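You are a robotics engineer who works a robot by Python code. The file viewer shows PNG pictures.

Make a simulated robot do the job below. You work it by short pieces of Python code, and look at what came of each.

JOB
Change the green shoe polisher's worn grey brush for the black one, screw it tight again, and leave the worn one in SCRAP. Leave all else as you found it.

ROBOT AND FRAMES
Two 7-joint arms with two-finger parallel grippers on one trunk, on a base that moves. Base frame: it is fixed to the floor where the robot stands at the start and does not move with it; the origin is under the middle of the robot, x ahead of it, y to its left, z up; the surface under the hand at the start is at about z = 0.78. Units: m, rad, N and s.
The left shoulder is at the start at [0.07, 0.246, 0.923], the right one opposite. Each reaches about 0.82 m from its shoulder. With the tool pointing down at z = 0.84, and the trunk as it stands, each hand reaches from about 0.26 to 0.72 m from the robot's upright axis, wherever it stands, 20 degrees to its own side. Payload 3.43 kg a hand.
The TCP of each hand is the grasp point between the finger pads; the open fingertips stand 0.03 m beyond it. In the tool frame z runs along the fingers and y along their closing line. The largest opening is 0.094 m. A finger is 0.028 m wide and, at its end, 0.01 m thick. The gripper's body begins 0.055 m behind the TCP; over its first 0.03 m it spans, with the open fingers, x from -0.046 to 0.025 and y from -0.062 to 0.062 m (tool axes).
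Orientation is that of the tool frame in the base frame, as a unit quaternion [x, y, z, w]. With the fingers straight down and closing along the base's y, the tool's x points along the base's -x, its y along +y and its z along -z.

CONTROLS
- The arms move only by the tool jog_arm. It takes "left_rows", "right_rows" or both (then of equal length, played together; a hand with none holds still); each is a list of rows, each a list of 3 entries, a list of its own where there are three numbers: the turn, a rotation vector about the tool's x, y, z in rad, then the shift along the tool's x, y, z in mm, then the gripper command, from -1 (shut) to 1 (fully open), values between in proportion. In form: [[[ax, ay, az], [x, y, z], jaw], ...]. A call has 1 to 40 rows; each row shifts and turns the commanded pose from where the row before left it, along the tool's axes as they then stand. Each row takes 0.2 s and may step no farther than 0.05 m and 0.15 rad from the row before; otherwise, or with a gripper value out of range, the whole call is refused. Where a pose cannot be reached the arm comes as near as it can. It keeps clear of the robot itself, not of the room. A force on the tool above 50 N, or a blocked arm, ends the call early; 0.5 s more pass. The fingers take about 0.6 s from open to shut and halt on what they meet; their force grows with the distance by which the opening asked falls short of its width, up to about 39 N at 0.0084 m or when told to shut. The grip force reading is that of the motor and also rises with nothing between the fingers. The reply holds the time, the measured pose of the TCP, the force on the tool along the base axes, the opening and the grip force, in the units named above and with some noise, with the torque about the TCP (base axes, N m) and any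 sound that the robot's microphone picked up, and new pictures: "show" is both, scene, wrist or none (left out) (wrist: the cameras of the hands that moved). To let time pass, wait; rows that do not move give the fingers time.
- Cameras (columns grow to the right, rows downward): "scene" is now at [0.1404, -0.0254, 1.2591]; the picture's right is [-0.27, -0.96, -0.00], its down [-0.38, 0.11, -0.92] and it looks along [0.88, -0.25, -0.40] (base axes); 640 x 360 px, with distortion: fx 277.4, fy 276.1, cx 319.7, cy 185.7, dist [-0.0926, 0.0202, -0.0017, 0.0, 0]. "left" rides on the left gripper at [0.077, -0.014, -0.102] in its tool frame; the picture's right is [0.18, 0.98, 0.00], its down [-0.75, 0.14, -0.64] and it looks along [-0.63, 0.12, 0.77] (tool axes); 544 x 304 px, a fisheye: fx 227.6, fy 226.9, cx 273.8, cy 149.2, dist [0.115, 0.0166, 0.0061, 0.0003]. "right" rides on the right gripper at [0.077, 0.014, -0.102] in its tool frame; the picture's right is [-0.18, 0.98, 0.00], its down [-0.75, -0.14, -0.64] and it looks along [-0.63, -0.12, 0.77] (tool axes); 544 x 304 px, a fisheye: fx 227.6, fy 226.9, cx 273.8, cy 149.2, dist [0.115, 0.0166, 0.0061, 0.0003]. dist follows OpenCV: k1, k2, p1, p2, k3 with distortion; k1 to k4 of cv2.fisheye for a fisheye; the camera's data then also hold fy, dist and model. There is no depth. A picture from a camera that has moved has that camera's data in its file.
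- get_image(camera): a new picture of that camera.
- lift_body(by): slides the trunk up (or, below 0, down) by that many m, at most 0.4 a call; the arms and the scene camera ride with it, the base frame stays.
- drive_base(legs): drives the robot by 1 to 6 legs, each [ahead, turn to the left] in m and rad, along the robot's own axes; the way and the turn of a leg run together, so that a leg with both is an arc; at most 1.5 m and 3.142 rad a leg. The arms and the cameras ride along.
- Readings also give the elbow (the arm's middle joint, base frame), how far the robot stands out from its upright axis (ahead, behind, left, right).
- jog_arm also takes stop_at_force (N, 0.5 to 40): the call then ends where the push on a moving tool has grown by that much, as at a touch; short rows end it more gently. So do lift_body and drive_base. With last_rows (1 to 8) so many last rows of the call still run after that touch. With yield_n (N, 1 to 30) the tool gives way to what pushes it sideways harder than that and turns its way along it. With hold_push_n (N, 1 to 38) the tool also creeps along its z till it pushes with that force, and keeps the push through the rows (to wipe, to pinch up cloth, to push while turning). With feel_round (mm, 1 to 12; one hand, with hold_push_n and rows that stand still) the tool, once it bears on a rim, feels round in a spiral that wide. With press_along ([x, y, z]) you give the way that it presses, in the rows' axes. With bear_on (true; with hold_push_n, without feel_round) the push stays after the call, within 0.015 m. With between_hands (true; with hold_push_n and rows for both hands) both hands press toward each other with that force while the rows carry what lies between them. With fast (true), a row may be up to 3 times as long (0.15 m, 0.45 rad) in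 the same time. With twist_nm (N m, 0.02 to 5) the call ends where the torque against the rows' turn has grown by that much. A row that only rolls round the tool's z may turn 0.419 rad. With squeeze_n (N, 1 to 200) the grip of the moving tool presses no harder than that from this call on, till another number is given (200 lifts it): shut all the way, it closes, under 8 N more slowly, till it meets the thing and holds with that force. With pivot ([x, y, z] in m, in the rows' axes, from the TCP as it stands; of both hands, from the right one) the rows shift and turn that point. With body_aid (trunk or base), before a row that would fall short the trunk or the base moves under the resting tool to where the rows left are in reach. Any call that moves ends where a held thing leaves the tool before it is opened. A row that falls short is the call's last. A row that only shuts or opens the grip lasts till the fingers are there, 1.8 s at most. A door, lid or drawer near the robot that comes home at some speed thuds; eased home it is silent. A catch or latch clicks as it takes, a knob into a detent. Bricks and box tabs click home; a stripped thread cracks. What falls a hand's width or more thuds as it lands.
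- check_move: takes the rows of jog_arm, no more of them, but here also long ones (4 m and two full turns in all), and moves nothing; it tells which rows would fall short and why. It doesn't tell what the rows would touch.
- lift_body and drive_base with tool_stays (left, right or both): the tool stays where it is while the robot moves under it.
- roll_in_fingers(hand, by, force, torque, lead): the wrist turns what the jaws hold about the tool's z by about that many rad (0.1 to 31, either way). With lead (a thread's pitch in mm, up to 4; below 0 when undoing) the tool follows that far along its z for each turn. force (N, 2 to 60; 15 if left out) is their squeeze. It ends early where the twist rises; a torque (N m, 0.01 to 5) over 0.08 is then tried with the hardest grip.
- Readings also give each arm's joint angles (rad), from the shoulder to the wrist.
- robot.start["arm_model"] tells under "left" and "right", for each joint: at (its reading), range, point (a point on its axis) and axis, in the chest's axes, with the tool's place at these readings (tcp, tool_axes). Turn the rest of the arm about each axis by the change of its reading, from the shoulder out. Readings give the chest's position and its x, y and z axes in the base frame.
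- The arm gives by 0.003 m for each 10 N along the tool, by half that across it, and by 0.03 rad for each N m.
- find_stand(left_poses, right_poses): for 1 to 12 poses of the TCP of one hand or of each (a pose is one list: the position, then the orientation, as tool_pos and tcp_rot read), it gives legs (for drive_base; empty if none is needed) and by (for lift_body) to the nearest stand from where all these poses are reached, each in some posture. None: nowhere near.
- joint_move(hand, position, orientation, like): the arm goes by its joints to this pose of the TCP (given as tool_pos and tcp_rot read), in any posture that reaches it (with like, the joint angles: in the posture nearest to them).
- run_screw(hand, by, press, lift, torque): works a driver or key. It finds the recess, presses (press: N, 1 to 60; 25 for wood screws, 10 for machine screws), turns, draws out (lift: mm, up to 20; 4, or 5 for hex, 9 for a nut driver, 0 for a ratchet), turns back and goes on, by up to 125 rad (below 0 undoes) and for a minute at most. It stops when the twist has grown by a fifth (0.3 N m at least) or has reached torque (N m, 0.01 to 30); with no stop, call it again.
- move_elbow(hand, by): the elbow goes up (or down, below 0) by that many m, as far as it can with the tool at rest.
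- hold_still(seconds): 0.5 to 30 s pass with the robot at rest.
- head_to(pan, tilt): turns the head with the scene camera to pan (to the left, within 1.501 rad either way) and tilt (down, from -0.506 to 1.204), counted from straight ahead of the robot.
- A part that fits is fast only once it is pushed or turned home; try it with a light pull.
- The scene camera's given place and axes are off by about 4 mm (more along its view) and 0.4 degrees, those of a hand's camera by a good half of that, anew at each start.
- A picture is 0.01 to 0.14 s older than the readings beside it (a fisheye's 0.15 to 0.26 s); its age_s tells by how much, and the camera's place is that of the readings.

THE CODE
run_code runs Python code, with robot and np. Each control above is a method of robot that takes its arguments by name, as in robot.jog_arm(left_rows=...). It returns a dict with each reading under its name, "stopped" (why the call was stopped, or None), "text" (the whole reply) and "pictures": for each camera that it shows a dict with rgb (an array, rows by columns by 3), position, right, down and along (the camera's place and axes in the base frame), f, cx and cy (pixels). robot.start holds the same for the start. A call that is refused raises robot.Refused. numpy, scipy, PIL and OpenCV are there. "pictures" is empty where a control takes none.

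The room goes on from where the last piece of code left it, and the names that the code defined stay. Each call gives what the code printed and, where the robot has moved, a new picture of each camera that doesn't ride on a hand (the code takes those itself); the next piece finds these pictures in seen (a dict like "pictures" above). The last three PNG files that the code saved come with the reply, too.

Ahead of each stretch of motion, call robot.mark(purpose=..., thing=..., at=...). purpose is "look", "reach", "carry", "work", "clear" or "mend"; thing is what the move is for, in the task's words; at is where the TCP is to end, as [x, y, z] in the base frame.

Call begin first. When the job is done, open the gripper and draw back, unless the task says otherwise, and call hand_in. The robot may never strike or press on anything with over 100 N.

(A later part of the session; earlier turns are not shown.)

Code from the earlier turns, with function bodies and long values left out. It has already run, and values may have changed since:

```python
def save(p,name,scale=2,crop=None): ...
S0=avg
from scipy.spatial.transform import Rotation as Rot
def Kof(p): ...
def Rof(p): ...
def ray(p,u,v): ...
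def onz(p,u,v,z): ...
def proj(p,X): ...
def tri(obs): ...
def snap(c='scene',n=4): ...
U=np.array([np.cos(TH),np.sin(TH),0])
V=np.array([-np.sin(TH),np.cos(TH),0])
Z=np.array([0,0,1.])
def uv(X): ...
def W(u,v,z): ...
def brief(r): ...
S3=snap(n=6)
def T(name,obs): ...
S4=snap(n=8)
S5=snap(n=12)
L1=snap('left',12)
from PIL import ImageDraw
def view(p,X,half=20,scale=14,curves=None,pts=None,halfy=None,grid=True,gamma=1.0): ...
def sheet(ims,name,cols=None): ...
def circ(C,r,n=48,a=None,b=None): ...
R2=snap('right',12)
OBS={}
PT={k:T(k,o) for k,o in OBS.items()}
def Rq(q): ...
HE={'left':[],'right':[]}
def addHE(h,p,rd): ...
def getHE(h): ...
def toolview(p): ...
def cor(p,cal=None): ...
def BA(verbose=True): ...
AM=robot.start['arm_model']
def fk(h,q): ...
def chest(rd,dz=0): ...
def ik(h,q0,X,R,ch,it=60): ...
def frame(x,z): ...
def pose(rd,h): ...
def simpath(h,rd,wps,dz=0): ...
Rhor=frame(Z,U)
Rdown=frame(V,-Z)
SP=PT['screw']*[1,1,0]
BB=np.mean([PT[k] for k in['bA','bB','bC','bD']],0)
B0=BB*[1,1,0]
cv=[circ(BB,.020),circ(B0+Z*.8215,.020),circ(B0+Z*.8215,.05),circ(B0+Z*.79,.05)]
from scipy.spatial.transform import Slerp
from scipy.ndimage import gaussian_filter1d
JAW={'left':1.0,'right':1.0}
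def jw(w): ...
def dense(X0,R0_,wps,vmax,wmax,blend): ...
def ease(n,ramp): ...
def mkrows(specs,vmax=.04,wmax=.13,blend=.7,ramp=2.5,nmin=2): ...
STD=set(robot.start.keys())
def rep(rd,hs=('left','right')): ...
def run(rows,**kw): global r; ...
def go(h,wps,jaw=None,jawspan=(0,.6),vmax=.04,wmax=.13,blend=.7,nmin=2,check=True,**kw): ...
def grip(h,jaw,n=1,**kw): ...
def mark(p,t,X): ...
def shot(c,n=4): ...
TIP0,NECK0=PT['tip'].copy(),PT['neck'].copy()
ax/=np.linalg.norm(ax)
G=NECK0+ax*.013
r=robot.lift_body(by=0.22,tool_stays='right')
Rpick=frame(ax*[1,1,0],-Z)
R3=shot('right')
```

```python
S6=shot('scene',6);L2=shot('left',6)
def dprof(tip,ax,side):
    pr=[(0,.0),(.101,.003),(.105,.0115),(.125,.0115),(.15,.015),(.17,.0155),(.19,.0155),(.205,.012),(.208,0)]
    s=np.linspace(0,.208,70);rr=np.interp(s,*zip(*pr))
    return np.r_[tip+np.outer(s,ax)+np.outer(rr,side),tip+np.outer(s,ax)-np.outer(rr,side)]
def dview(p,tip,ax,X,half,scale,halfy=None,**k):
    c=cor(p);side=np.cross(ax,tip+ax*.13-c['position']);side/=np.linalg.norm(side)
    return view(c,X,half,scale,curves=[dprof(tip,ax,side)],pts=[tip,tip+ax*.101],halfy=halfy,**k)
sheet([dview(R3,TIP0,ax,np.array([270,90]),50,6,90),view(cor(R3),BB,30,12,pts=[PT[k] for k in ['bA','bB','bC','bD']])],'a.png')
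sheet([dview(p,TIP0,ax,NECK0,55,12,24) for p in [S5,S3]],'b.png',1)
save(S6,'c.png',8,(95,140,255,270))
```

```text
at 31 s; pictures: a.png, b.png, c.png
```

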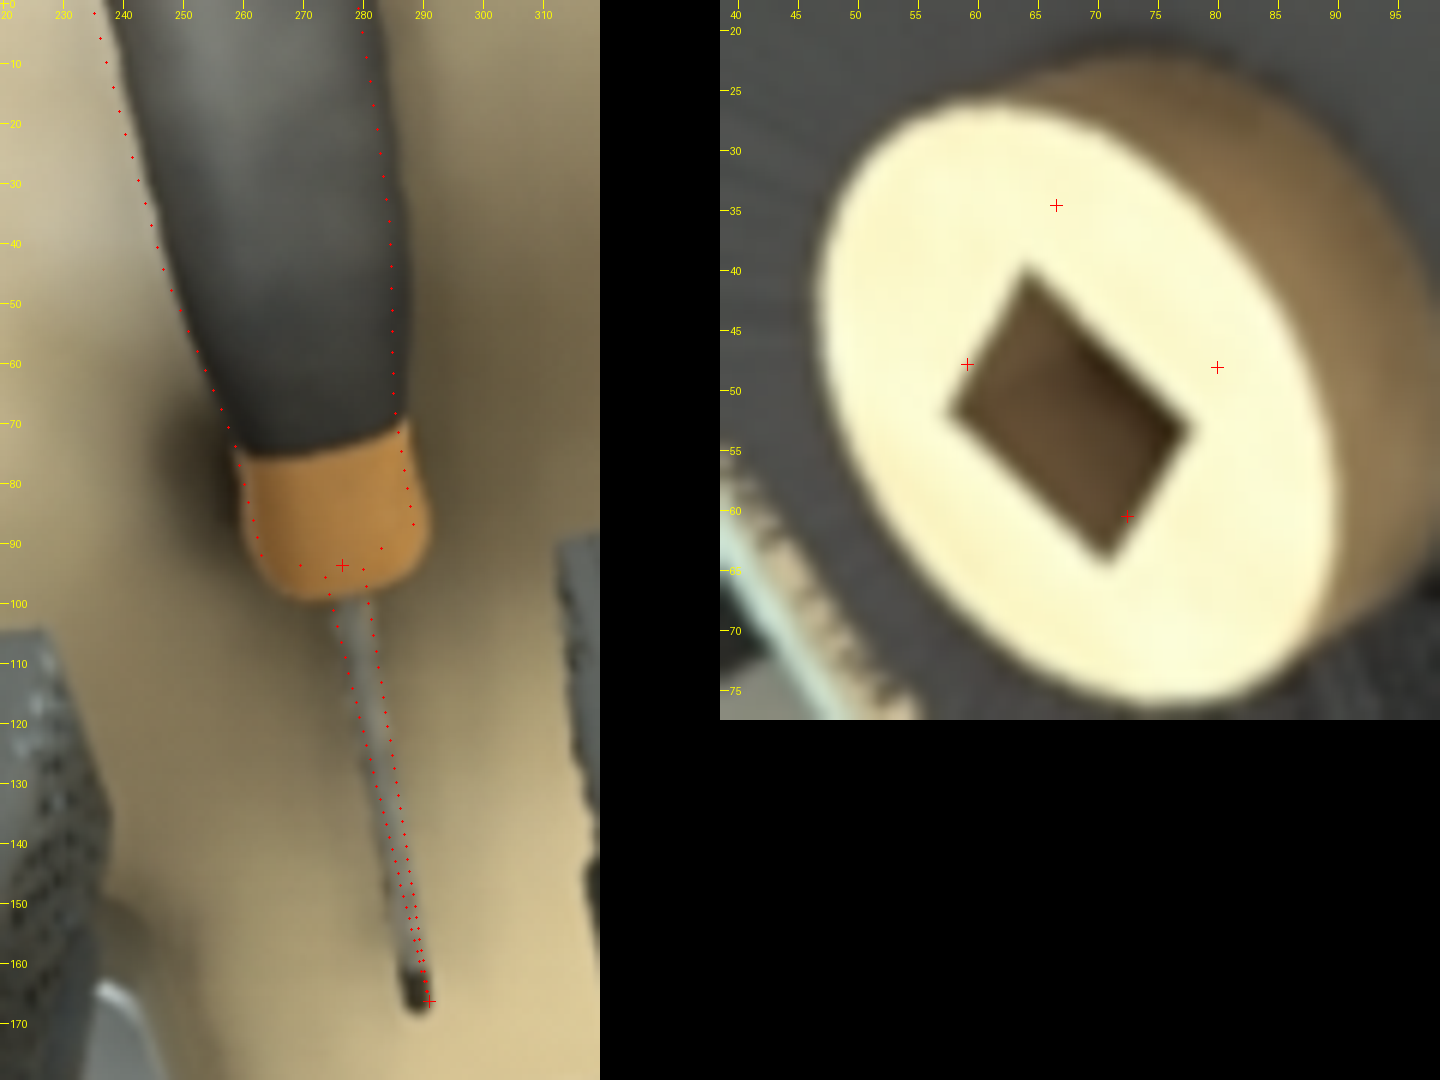

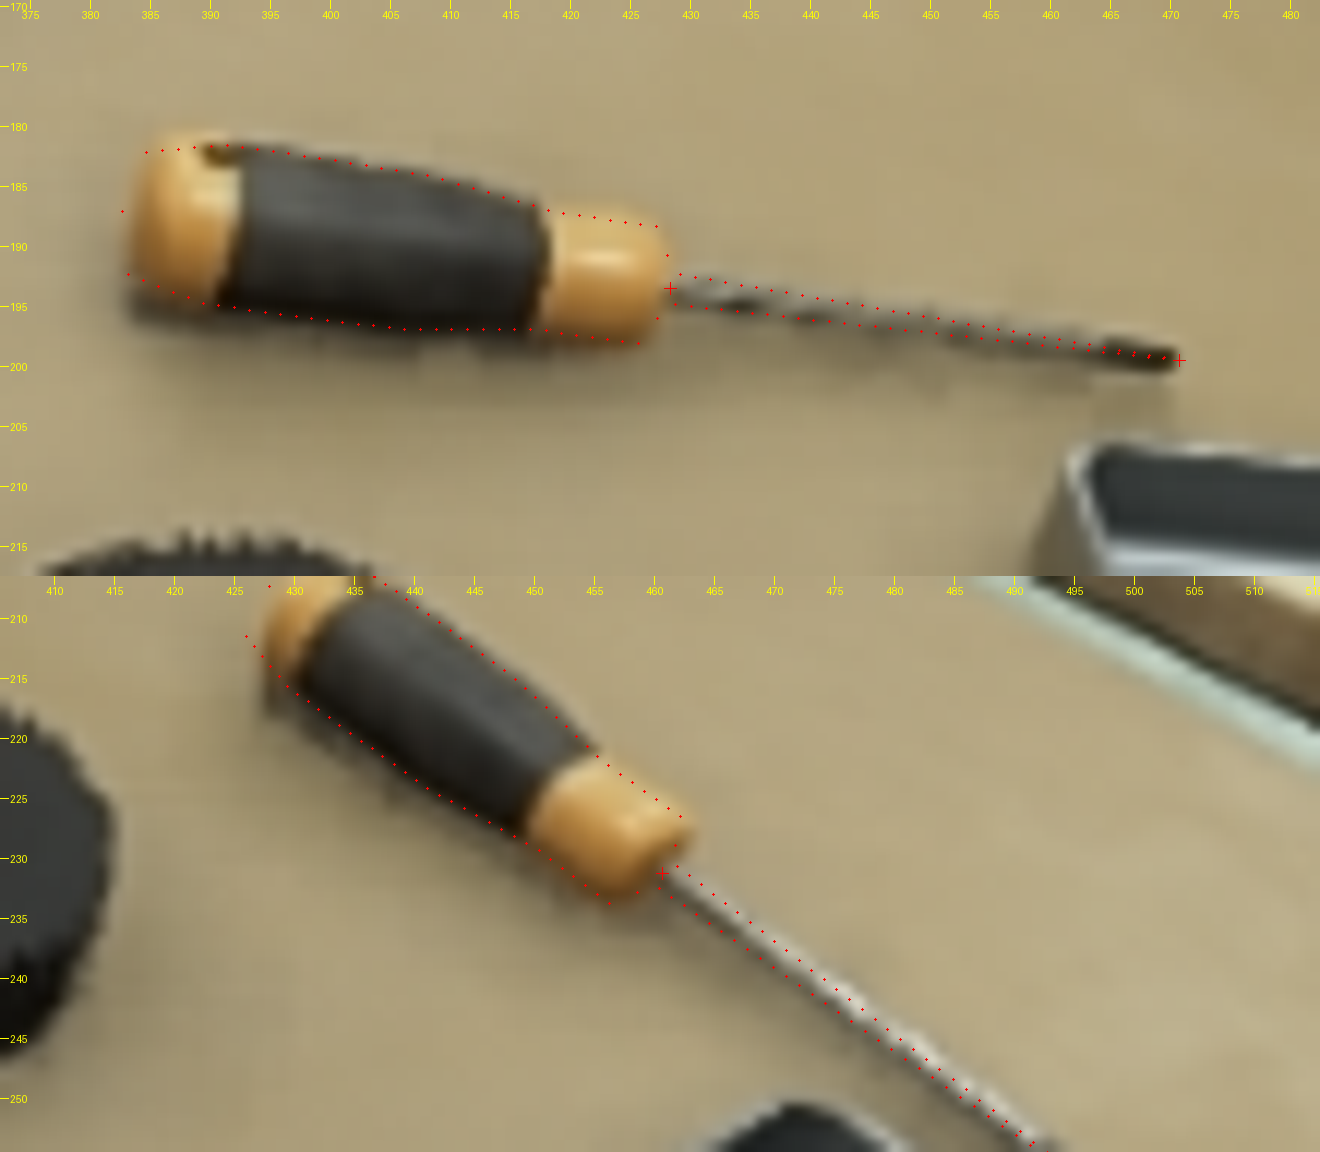

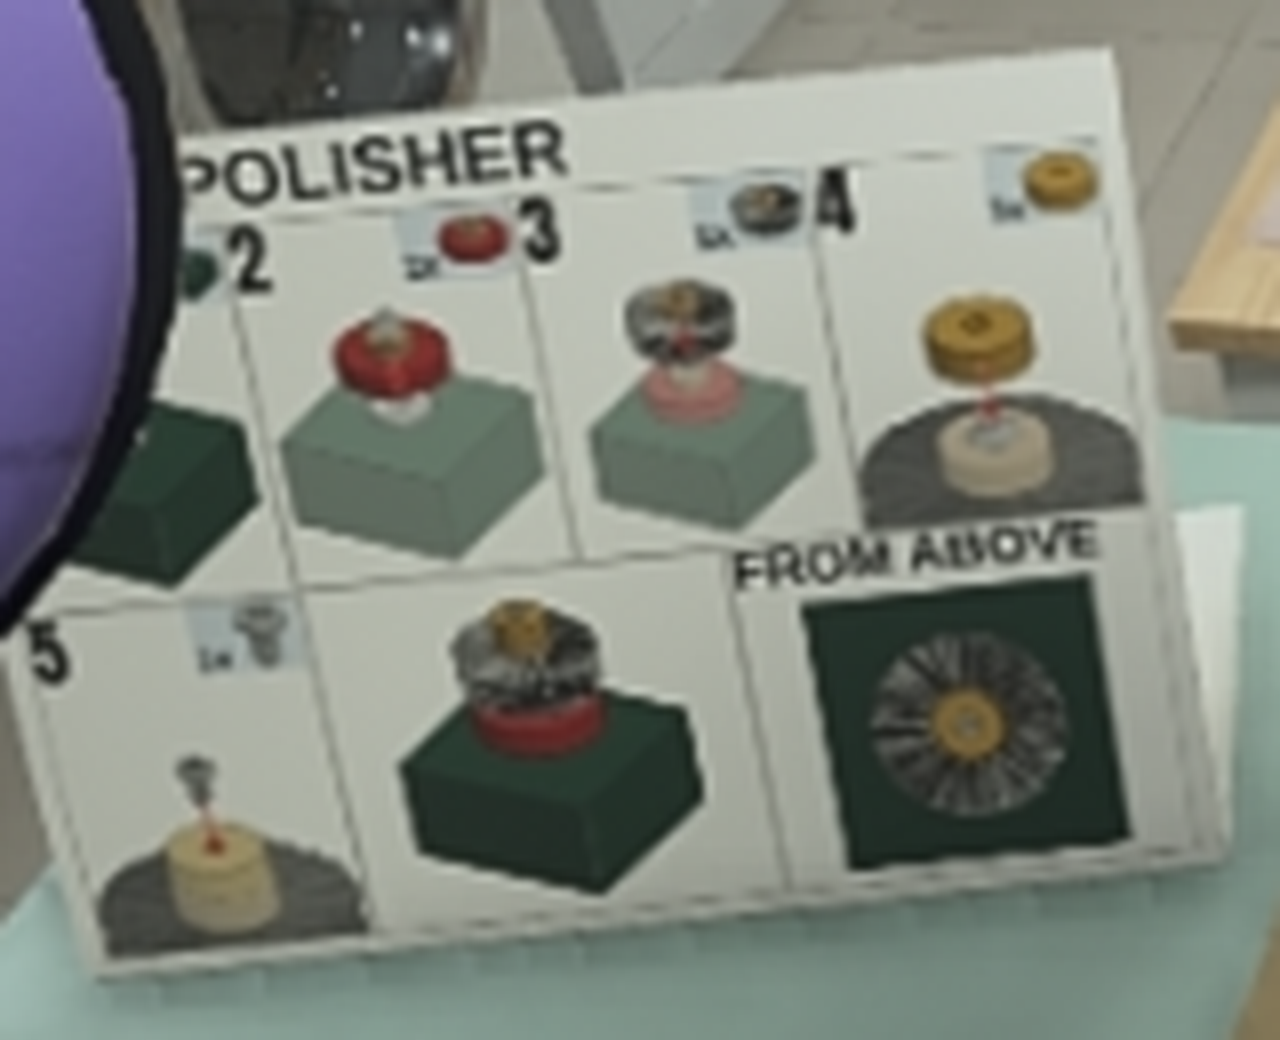

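```python
for k in ['bA','bB','bC','bD']: print(k,proj(cor(R3),PT[k]))
OBS['bA']+=[(R3,64.1,39.0)];OBS['bB']+=[(R3,78.3,53.0)];OBS['bC']+=[(R3,70.9,65.0)];OBS['bD']+=[(R3,57.0,51.8)]
OBS['tip']+=[(R3,289.3,168.0)]
OBS['tabFR']=OBS['tabFR'][:3]
BA()
names=['screw','bA','tip','hole','matNL','matNR','matFR','tabNR']
ims=[]
for vn,p in dict(S6=S6,L2=L2).items():
    for n in names:
        q=proj(p,PT[n])[0];h,w=p['rgb'].shape[:2]
        if 2<q[0]<w-2 and 2<q[1]<h-2:
            im=view(cor(p),PT[n],10,14,pts=[PT[n]]); ImageDraw.Draw(im).text((100,260),vn+' '+n,fill=(255,0,0)); ims.append(im)
sheet(ims,'a.png',4);print(L2['he'])
```

```text
bA [[66.5304 34.625 ]]
bB [[79.9823 48.1503]]
bC [[72.4869 60.5176]]
bD [[59.1627 47.8525]]
left [[-0.2, 0.0], [0.0, 0.0], [-0.1, -0.2], [0.1, 0.1], [0.4, -0.2], [0.3, 0.1]]
right [[0.1, -0.3], [-0.1, -0.0], [0.1, 0.2], [-0.2, 0.1], [-0.1, -0.0], [-0.3, 0.4]]
screw [0.9545 0.064  0.9888] [[-0.2, 0.2], [0.3, 0.4], [-0.4, 0.4], [0.2, 0.2], [-0.4, -0.2], [-0.2, 0.4]]
bA [0.7692 0.112  0.8398] [[-0.3, 0.0], [0.1, 0.0], [-0.2, 0.3], [-0.9, -0.1], [-0.4, -0.6], [-0.2, 0.1], [-0.6, 0.0], [0.1, -0.1]]
bB [0.7559 0.1064 0.8398] [[0.0, -0.0], [0.4, 0.5], [-0.2, 0.2], [-0.6, -0.3], [-0.1, -0.2], [0.0, -0.1], [-0.4, -0.1], [0.0, -0.4]]
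bC [0.7501 0.1195 0.8402] [[0.2, -0.2], [0.6, 0.2], [-0.0, -0.2], [0.8, 0.4], [-0.0, -0.2], [-0.1, -0.2], [-0.2, 0.0], [-0.2, -0.0], [0.1, -0.3]]
bD [0.7634 0.1253 0.8401] [[0.1, -0.5], [0.1, -0.2], [0.1, 0.0], [0.8, -0.1], [-0.5, 0.1], [-0.1, -0.4], [-0.5, 0.3], [-0.2, 0.1], [0.2, -0.0]]
tip [ 0.5659 -0.0251  0.7996] [[0.1, -0.0], [0.2, 0.3], [0.0, 0.3], [0.8, 0.2], [-0.6, -0.2], [-0.6, -0.6], [-0.3, 0.1], [0.3, -0.8], [-0.4, 0.1], [-0.9, 0.3], [1.0, 0.0]]
neck [ 0.667  -0.0267  0.8076] [[0.4, -0.1], [0.3, -0.2], [1.0, 0.1], [0.2, -0.5]]
hole [ 0.4577 -0.1499  0.8092] [[0.1, 0.0], [0.4, 0.2], [0.3, -0.0], [0.8, -0.2], [-0.6, -0.2], [-0.7, -0.3], [-0.9, -0.0]]
matNL [1.1075 0.1968 0.7924] [[0.0, 0.3], [-0.4, 0.0], [0.8, -0.3], [0.4, -0.0], [0.0, 0.1], [0.1, -0.6]]
matNR [0.412  0.2205 0.7926] [[-0.2, 0.3], [0.2, 0.5], [-0.3, 0.2], [0.3, -0.1], [-0.0, -0.5], [-0.2, 0.4]]
matFR [ 0.3979 -0.1956  0.7935] [[0.3, 0.2], [0.3, 0.2], [-0.3, -0.1], [0.9, 0.0], [-0.5, 0.2]]
tabFR [ 0.3618 -0.2355  0.7836] [[-0.0, 0.1], [0.1, -0.0], [-0.0, 0.0]]
tabNR [0.3578 0.2278 0.7797] [[0.7, -0.0], [0.3, 0.1], [0.4, -0.0], [0.2, 0.2], [-0.4, 0.2]]
scene [ 0.0025 -0.0056 -0.004   0.0036 -0.0015  0.0018] [0.0008 0.0012 0.0009 0.0013 0.0011 0.0008]
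left [-0.0033 -0.0004  0.0008 -0.0096 -0.0005 -0.0019] [0.0004 0.001  0.001  0.0017 0.0011 0.0012]
right [ 0.0017 -0.0011 -0.0059 -0.0077 -0.0017 -0.0007] [0.0004 0.001  0.001  0.0012 0.001  0.0008]
[[ 0.0241  0.0408 -0.0643]
 [ 0.0241  0.0224 -0.0643]
 [ 0.0138  0.0485  0.03  ]] sd first pt [0.0005 0.0009 0.0015]
[ 0.0774 -0.0137 -0.1021]
at 31 s; pictures: a.png
```

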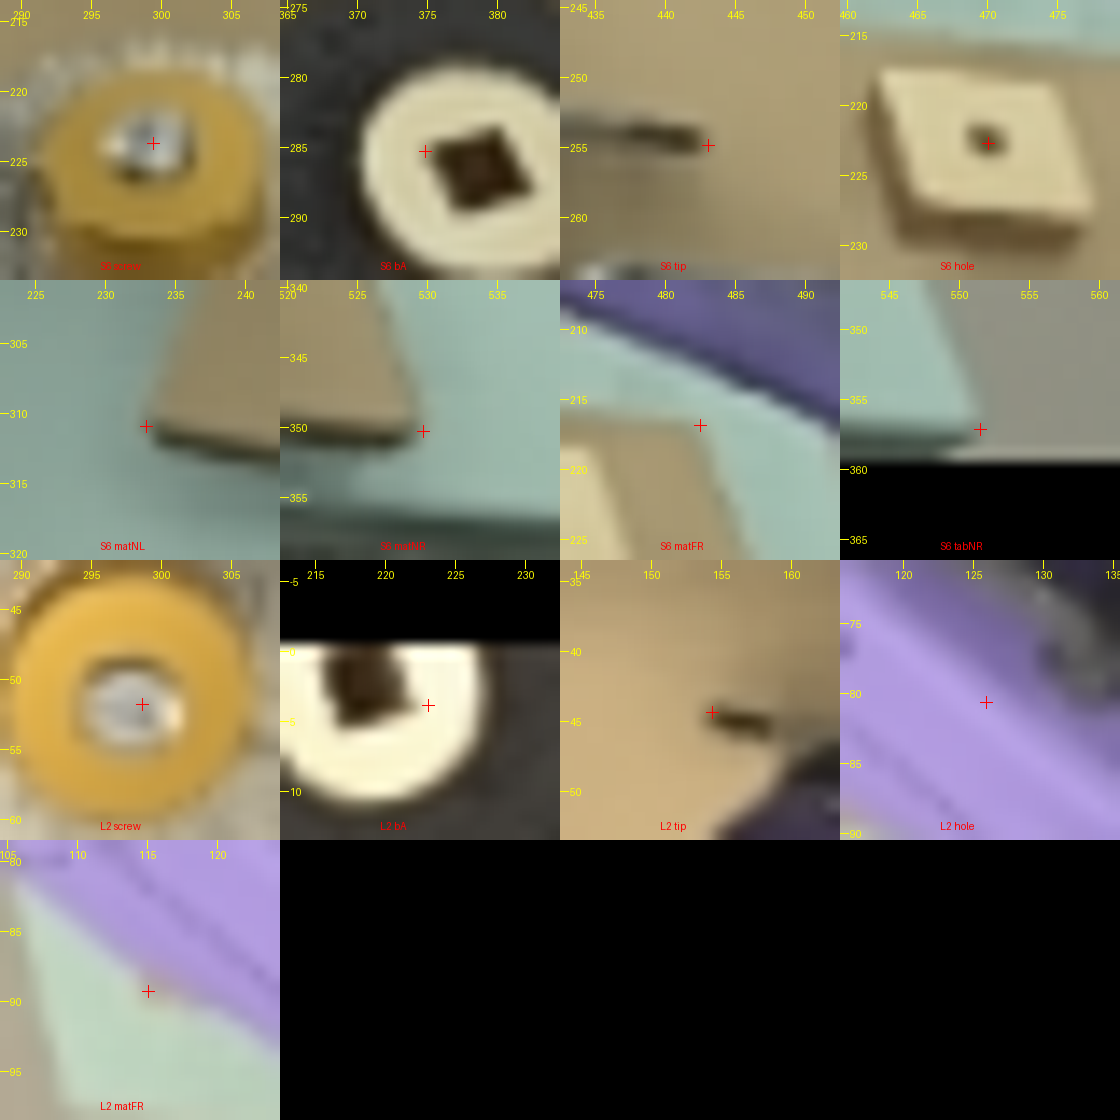

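```python
OBS['screw']+=[(S6,299.4,223.6),(L2,297.9,52.2)]
OBS['bA']+=[(S6,375.1,285.0),(L2,222.2,4.3)];OBS['bB']+=[(S6,380.3,283.4),(L2,216.7,5.9)];OBS['bC']+=[(S6,382.9,288.3)];OBS['bD']+=[(S6,377.3,290.2)]
OBS['tip']+=[(S6,442.7,254.6),(L2,154.0,44.7)];OBS['hole']+=[(S6,469.9,222.5)];OBS['matNL']+=[(S6,232.8,310.7)];OBS['matNR']+=[(S6,529.8,350.0)];OBS['matFR']+=[(S6,482.4,216.7)];OBS['tabNR']+=[(S6,551.6,357.2)]
BA(False)
TIP0,NECK0=PT['tip'].copy(),PT['neck'].copy()
ax=(NECK0-TIP0);ax/=np.linalg.norm(ax)
G=TIP0+ax*.120-V*.0005
Rpick=frame(U-V*.028,-Z)
XPICK=G*[1,1,0]+Z*.8245
go('right',[(XPICK,Rpick)],vmax=.02,stop_at_force=4)
grip('right',-1,squeeze_n=25)
RD_PICK=r
R4=shot('right');print(R4['he']);save(R4,'a.png',2.5)
```

```text
left [[-0.2, 0.1], [0.1, 0.0], [-0.1, -0.3], [0.1, 0.0], [0.4, -0.2], [0.3, 0.0]]
right [[0.1, -0.2], [-0.1, 0.0], [0.1, 0.2], [-0.1, 0.1], [-0.2, -0.0], [-0.4, 0.4]]
screw [0.9543 0.0636 0.9883] 0.6
bA [0.769  0.1119 0.8395] 1.0
bB [0.7558 0.1063 0.8394] 0.7
bC [0.7501 0.1194 0.8397] 0.7
bD [0.7633 0.1253 0.8397] 0.8
tip [ 0.5659 -0.0252  0.7991] 1.0
neck [ 0.667  -0.0264  0.8071] 0.8
hole [ 0.4578 -0.1499  0.8085] 0.9
matNL [1.1078 0.1966 0.7915] 0.8
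matNR [0.4118 0.2204 0.7923] 0.5
matFR [ 0.3979 -0.1956  0.7926] 0.9
tabFR [ 0.3615 -0.2356  0.7824] 0.1
tabNR [0.3577 0.2279 0.7794] 0.8
scene [ 0.0025 -0.006  -0.0036  0.0022 -0.0014  0.002 ] [0.0007 0.0012 0.0009 0.0011 0.0011 0.0007]
left [-0.0034 -0.0004  0.0012 -0.0085  0.0001 -0.0014] [0.0004 0.001  0.001  0.0013 0.0011 0.0012]
right [ 0.0018 -0.0012 -0.0055 -0.0071 -0.0019 -0.0005] [0.0004 0.001  0.001  0.0012 0.001  0.0008]
[[ 0.0238  0.0409 -0.0638]
 [ 0.0237  0.0225 -0.0638]
 [ 0.0137  0.0483  0.0302]] sd first pt [0.0005 0.0007 0.0015]
t 34.0 stopped: None {"right joints allow a turn about the tool's z of": [1.047, -5.76]} chest z 1.143
  right [ 0.6847 -0.0277  0.8245] x [ 0.999 -0.034  0.003] z [ 0.003  0.008 -1.   ] F [ 0.2 -0.7 -0.6] M [-0.03 -0.02 -0.02] w 0.055 g 0.0 
     q [1.621, 0.316, 1.007, 0.986, -0.81, -1.363, 2.559] elbow [0.54 0.25 1.15]
t 35.5 stopped: None {'left_mean force': [0.04, 0.14, 0.14], 'right_mean force': [0.25, 0.04, 0.28], "right joints allow a turn about the tool's z of": [1.047, -5.76]} chest z 1.143
  right [ 0.6849 -0.028   0.8241] x [ 0.999 -0.034  0.005] z [ 0.005  0.009 -1.   ] F [-0.4  1.   0.9] M [ 0.03 -0.01 -0.01] w 0.0272 g 22.7 
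     q [1.621, 0.314, 1.004, 0.983, -0.806, -1.361, 2.555] elbow [0.54 0.24 1.14]
[ 0.0778  0.0134 -0.1027]
at 36 s; pictures: scene, a.png
```

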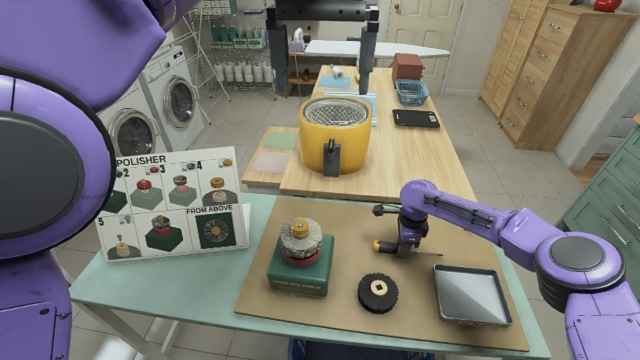

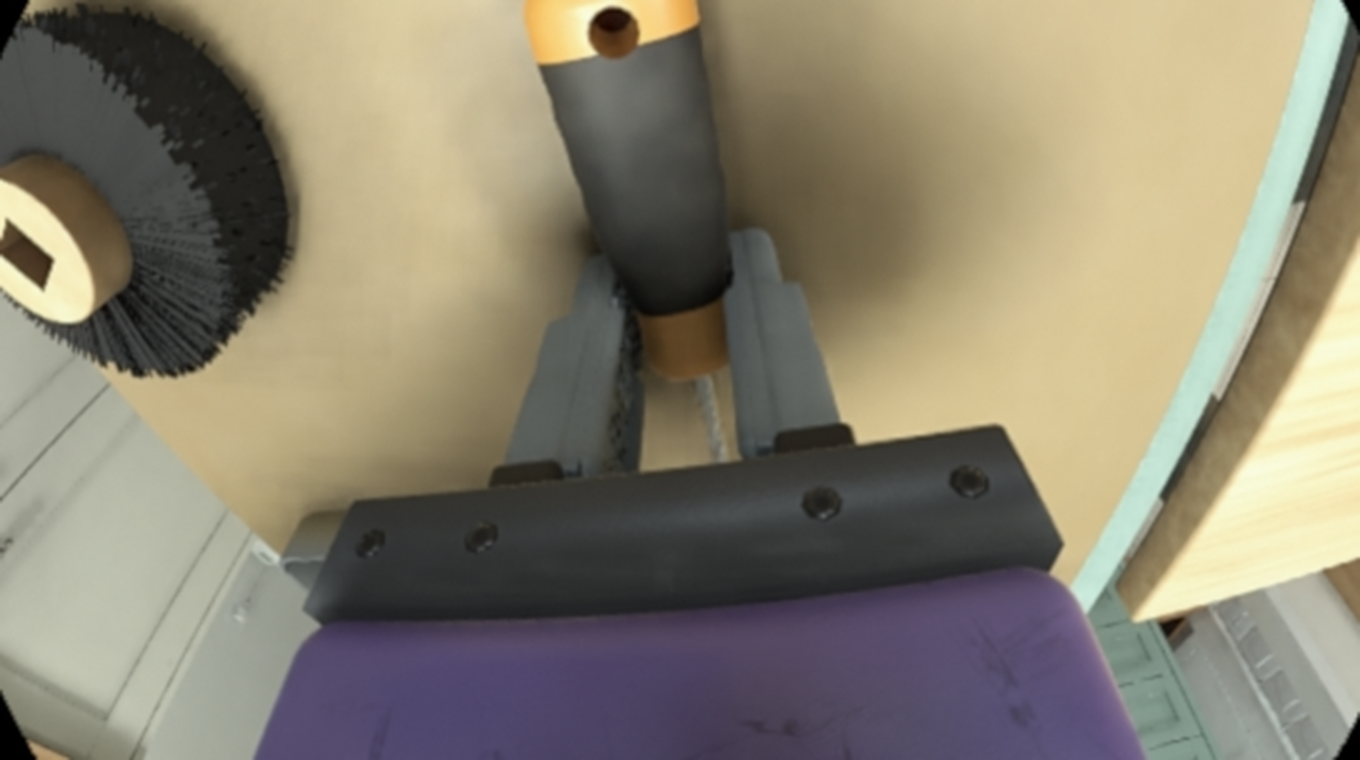

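```python
CMD={h:pose(r,h) for h in ['left','right']}
_mk=mkrows
def mkrows(specs,*a,**k):
    for h in specs: specs[h].setdefault('start',CMD[h])
    return _mk(specs,*a,**k)
def run(rows,**kw):
    global r
    r=robot.jog_arm(**rows,**kw)
    for k,v in rows.items():
        h=k[:-5];JAW[h]=v[-1][2];X,R=CMD[h]
        for a,s,j in v: X=X+R@np.array(s)/1000;R=R@Rot.from_rotvec(a).as_matrix()
        CMD[h]=(X,R)
        if r['stopped'] or 'hold_push_n' in kw or 'yield_n' in kw: CMD[h]=pose(r,h)
        Xm,Rm=pose(r,h);print(h,'meas-cmd mm',uv(Xm-X)*1000,'mrad',uv(Rot.from_matrix(Rm@R.T).as_rotvec()).round(4)*1000,len(v),'rows')
    rep(r,[k[:-5] for k in rows]);return r
def go2(specs,vmax=.04,wmax=.13,blend=.7,**kw):
    rows=mkrows(specs,vmax,wmax,blend);c=robot.check_move(**rows)
    if 'every row is in reach' not in c['text']: print('NOT MOVED',c['text']); raise RuntimeError('reach')
    return run(rows,**kw)
X,R=pose(r,'right')
tipR=R.T@(TIP0-X);axR=R.T@ax;print(tipR,axR)
tipR[1]=0;axR[1]=0;axR/=np.linalg.norm(axR)
# tool orientation that stands the driver upright with the fingers closing along V
A_=np.stack([axR,[0,1,0],np.cross(axR,[0,1,0])],1);B_=np.stack([Z,-V,np.cross(Z,-V)],1)
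Rup=B_@A_.T
SCREW=PT['screw'].copy();SP=SCREW*[1,1,0]
XH=SCREW+Z*.035-Rup@tipR
print(uv(XH),uv(Rup[:,2]))
mark('carry','the screwdriver',XH)
go2({'right':dict(wps=[(X+Z*.09,R),(XH,Rup)]),'left':dict(wps=[(SP+Z*1.295,Rdown)],jaw=jw(.062))})
R5,L3,S7=shot('right'),shot('left'),shot('scene',6)
X,R=pose(r,'right');tip=X+R@tipR;axw=R@axR
print(R5['he'],L3['he'])
sheet([dview(R5,tip,axw,np.array([272,110]),120,4,110),dview(L3,tip,axw,np.array([272,110]),90,4,110)],'a.png')
sheet([dview(S7,tip,axw,tip+Z*.09,50,7,85)],'b.png')
```

```text
[-0.1191  0.0014  0.0245] [ 0.997  -0.0217 -0.0746]
[0.9388 0.0636 1.1439] [ 0.9972  0.     -0.0746]
right meas-cmd mm [-224.3292  -79.4548 -204.1127] mrad [  22.1 1326.4  -18.5] 16 rows
left meas-cmd mm [-41.2456  36.9255  38.3   ] mrad [ 1.6 -1.2 -6.5] 16 rows
t 37.5 stopped: stopped in row 5 (right hand): the held thing left the tool; the commanded pose is now the measured one {"left joints allow a turn about the tool's z of": [5.061, -1.571], "right joints allow a turn about the tool's z of": [1.047, -5.934], 'stopped in row 5 (right hand)': 'the held thing left the tool; the commanded pose is now the measured one'} chest z 1.1421
  right [ 0.7145 -0.0159  0.9398] x [ 0.985 -0.027  0.169] z [ 0.169  0.001 -0.986] F [ 0.5  0.6 -0.6] M [ 0.03 -0.01  0.02] w 0.0002 g 13.1 
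     q [1.826, 0.436, 1.089, 1.185, -0.644, -1.456, 2.62] elbow [0.51 0.26 1.2 ]
  left [0.9131 0.1005 1.3333] x [0.007 1.    0.002] z [ 0.001  0.002 -1.   ] F [-0.3  0.2  0. ] M [ 0.01  0.   -0.03] w 0.0786 g 0.0 
     q [2.66, -0.117, 0.536, 0.75, 0.806, -2.471, 1.438] elbow [1.05 0.37 1.39]
[ 0.0769  0.014  -0.1014] [ 0.0759 -0.0129 -0.1031]
at 38 s; pictures: scene, a.png, b.png
```

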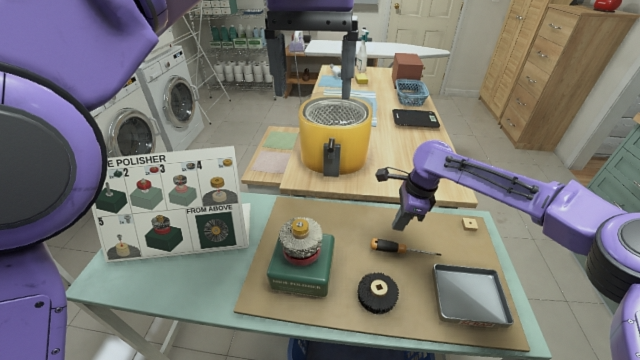

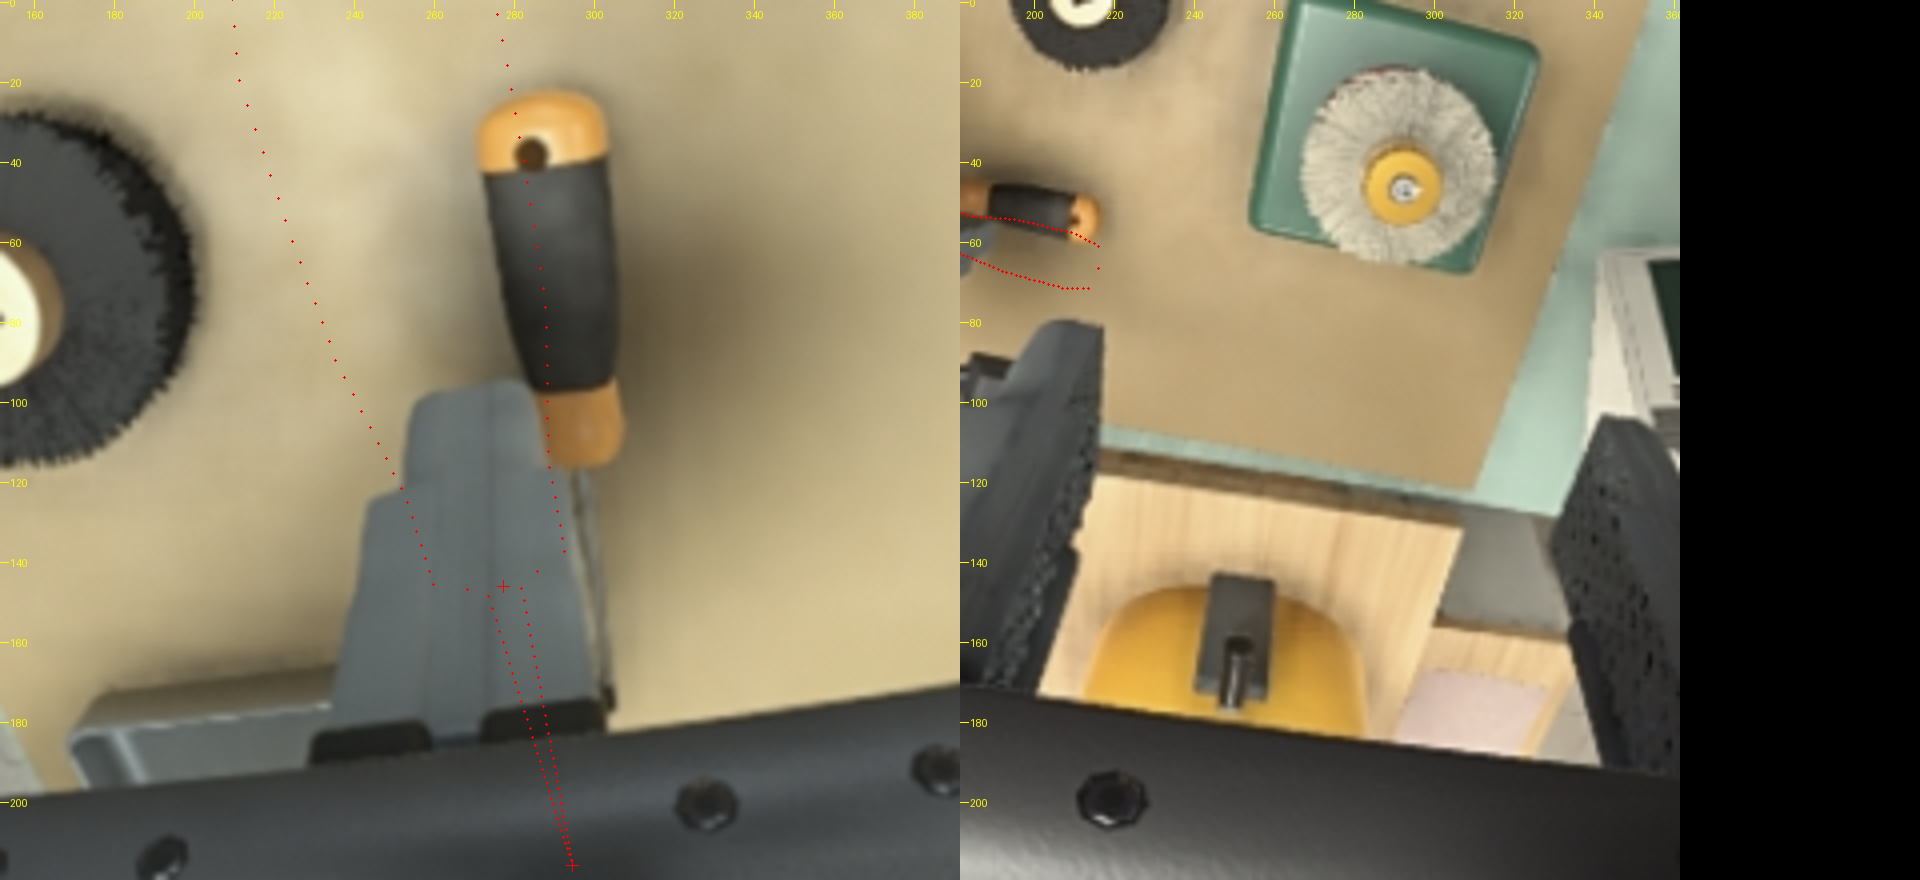

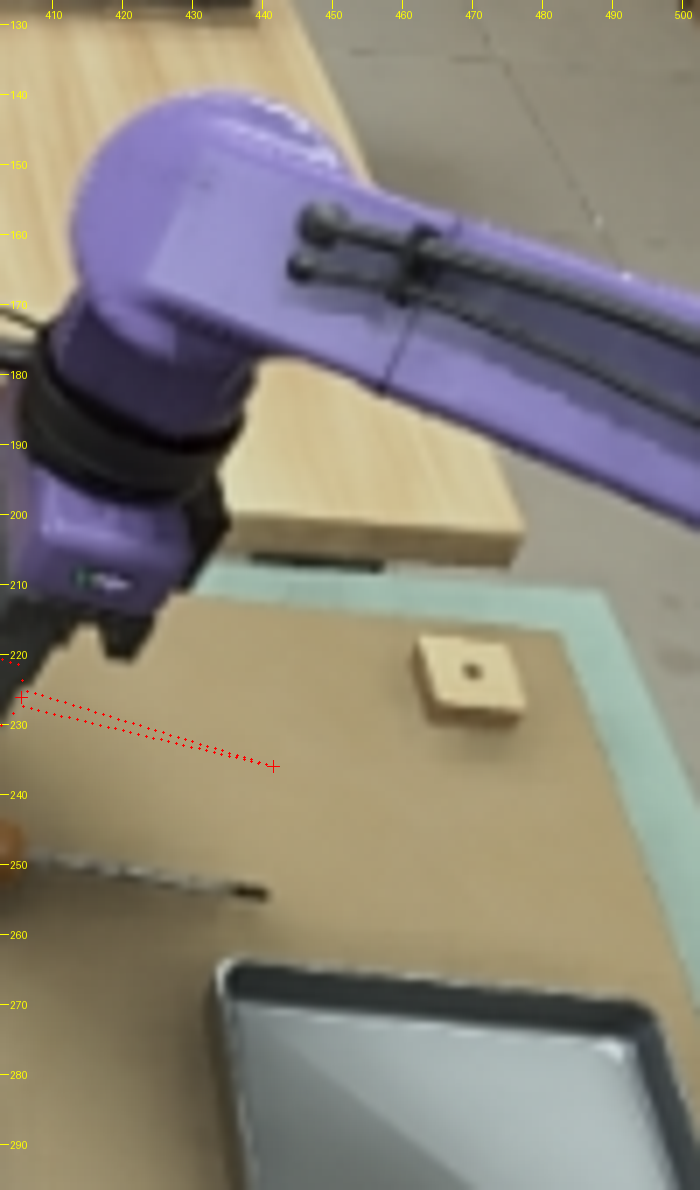

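```python
print(r['text'])
X,R=pose(RD_PICK,'right')
def fingers(X,R,w):
    out=[]
    for s in (-1,1):
        for z in np.linspace(-.04,.03,15): out+=[[.014,s*w/2,z],[-.014,s*w/2,z]]
        for x in np.linspace(-.014,.014,8): out+=[[x,s*w/2,.03]]
    return X+np.array(out)@R.T
c=cor(R4);side=np.cross(ax,TIP0+ax*.13-c['position']);side/=np.linalg.norm(side)
sheet([view(c,np.array([265,100]),70,6,curves=[dprof(TIP0,ax,side),fingers(X,R,.0272)],halfy=100,gamma=.7),view(c,np.array([25,100]),25,14,pts=[PT[k] for k in ['bA','bB','bC','bD']])],'a.png')
save(R5,'b.png',2.5)
sheet([dview(S7,TIP0,ax,NECK0,45,14,20),dview(L3,TIP0,ax,NECK0,45,14,20)],'c.png',1)
```

```text
t: 37.5
left_tool_pos: [0.902, -0.1738, 1.3333]
left_tcp_rot: [0.807, 0.591, 0.001, 0.0]
left_ft_force: [-0.2, 0.3, 0.0]
left_wrist_torque: [0.01, 0.0, -0.03]
left_gripper_width: 0.0786
left_grip_force: 0.0
left_joint angles: [2.66, -0.117, 0.536, 0.75, 0.806, -2.471, 1.438]
left_elbow: [1.1113, 0.0442, 1.3858]
right_tool_pos: [0.6779, -0.2263, 0.9398]
right_tcp_rot: [0.983, -0.162, 0.084, 0.011]
right_ft_force: [0.6, 0.4, -0.6]
right_wrist_torque: [0.03, -0.02, 0.02]
right_gripper_width: 0.0002
right_grip_force: 13.1
right_joint angles: [1.826, 0.436, 1.089, 1.185, -0.644, -1.456, 2.62]
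right_elbow: [0.5639, 0.0991, 1.1978]
left joints allow a turn about the tool's z of: [5.061, -1.571]
right joints allow a turn about the tool's z of: [1.047, -5.934]
trunk travel left (down, up): [-0.722, 0.118]
robot x, y, heading: [0.9918, 0.3162, -1.875]
stands out: [0.675, 0.272, 0.309, 0.424]
chest position: [0.9918, 0.3191, 1.1421]
chest axes: [[-0.2996, -0.954, -0.0002], [0.954, -0.2996, -0.0001], [0.0, -0.0002, 1.0]]
head pan, tilt: [0.122, 0.723]
stopped in row 5 (right hand): the held thing left the tool; the commanded pose is now the measured one
at 38 s; pictures: a.png, b.png, c.png
```

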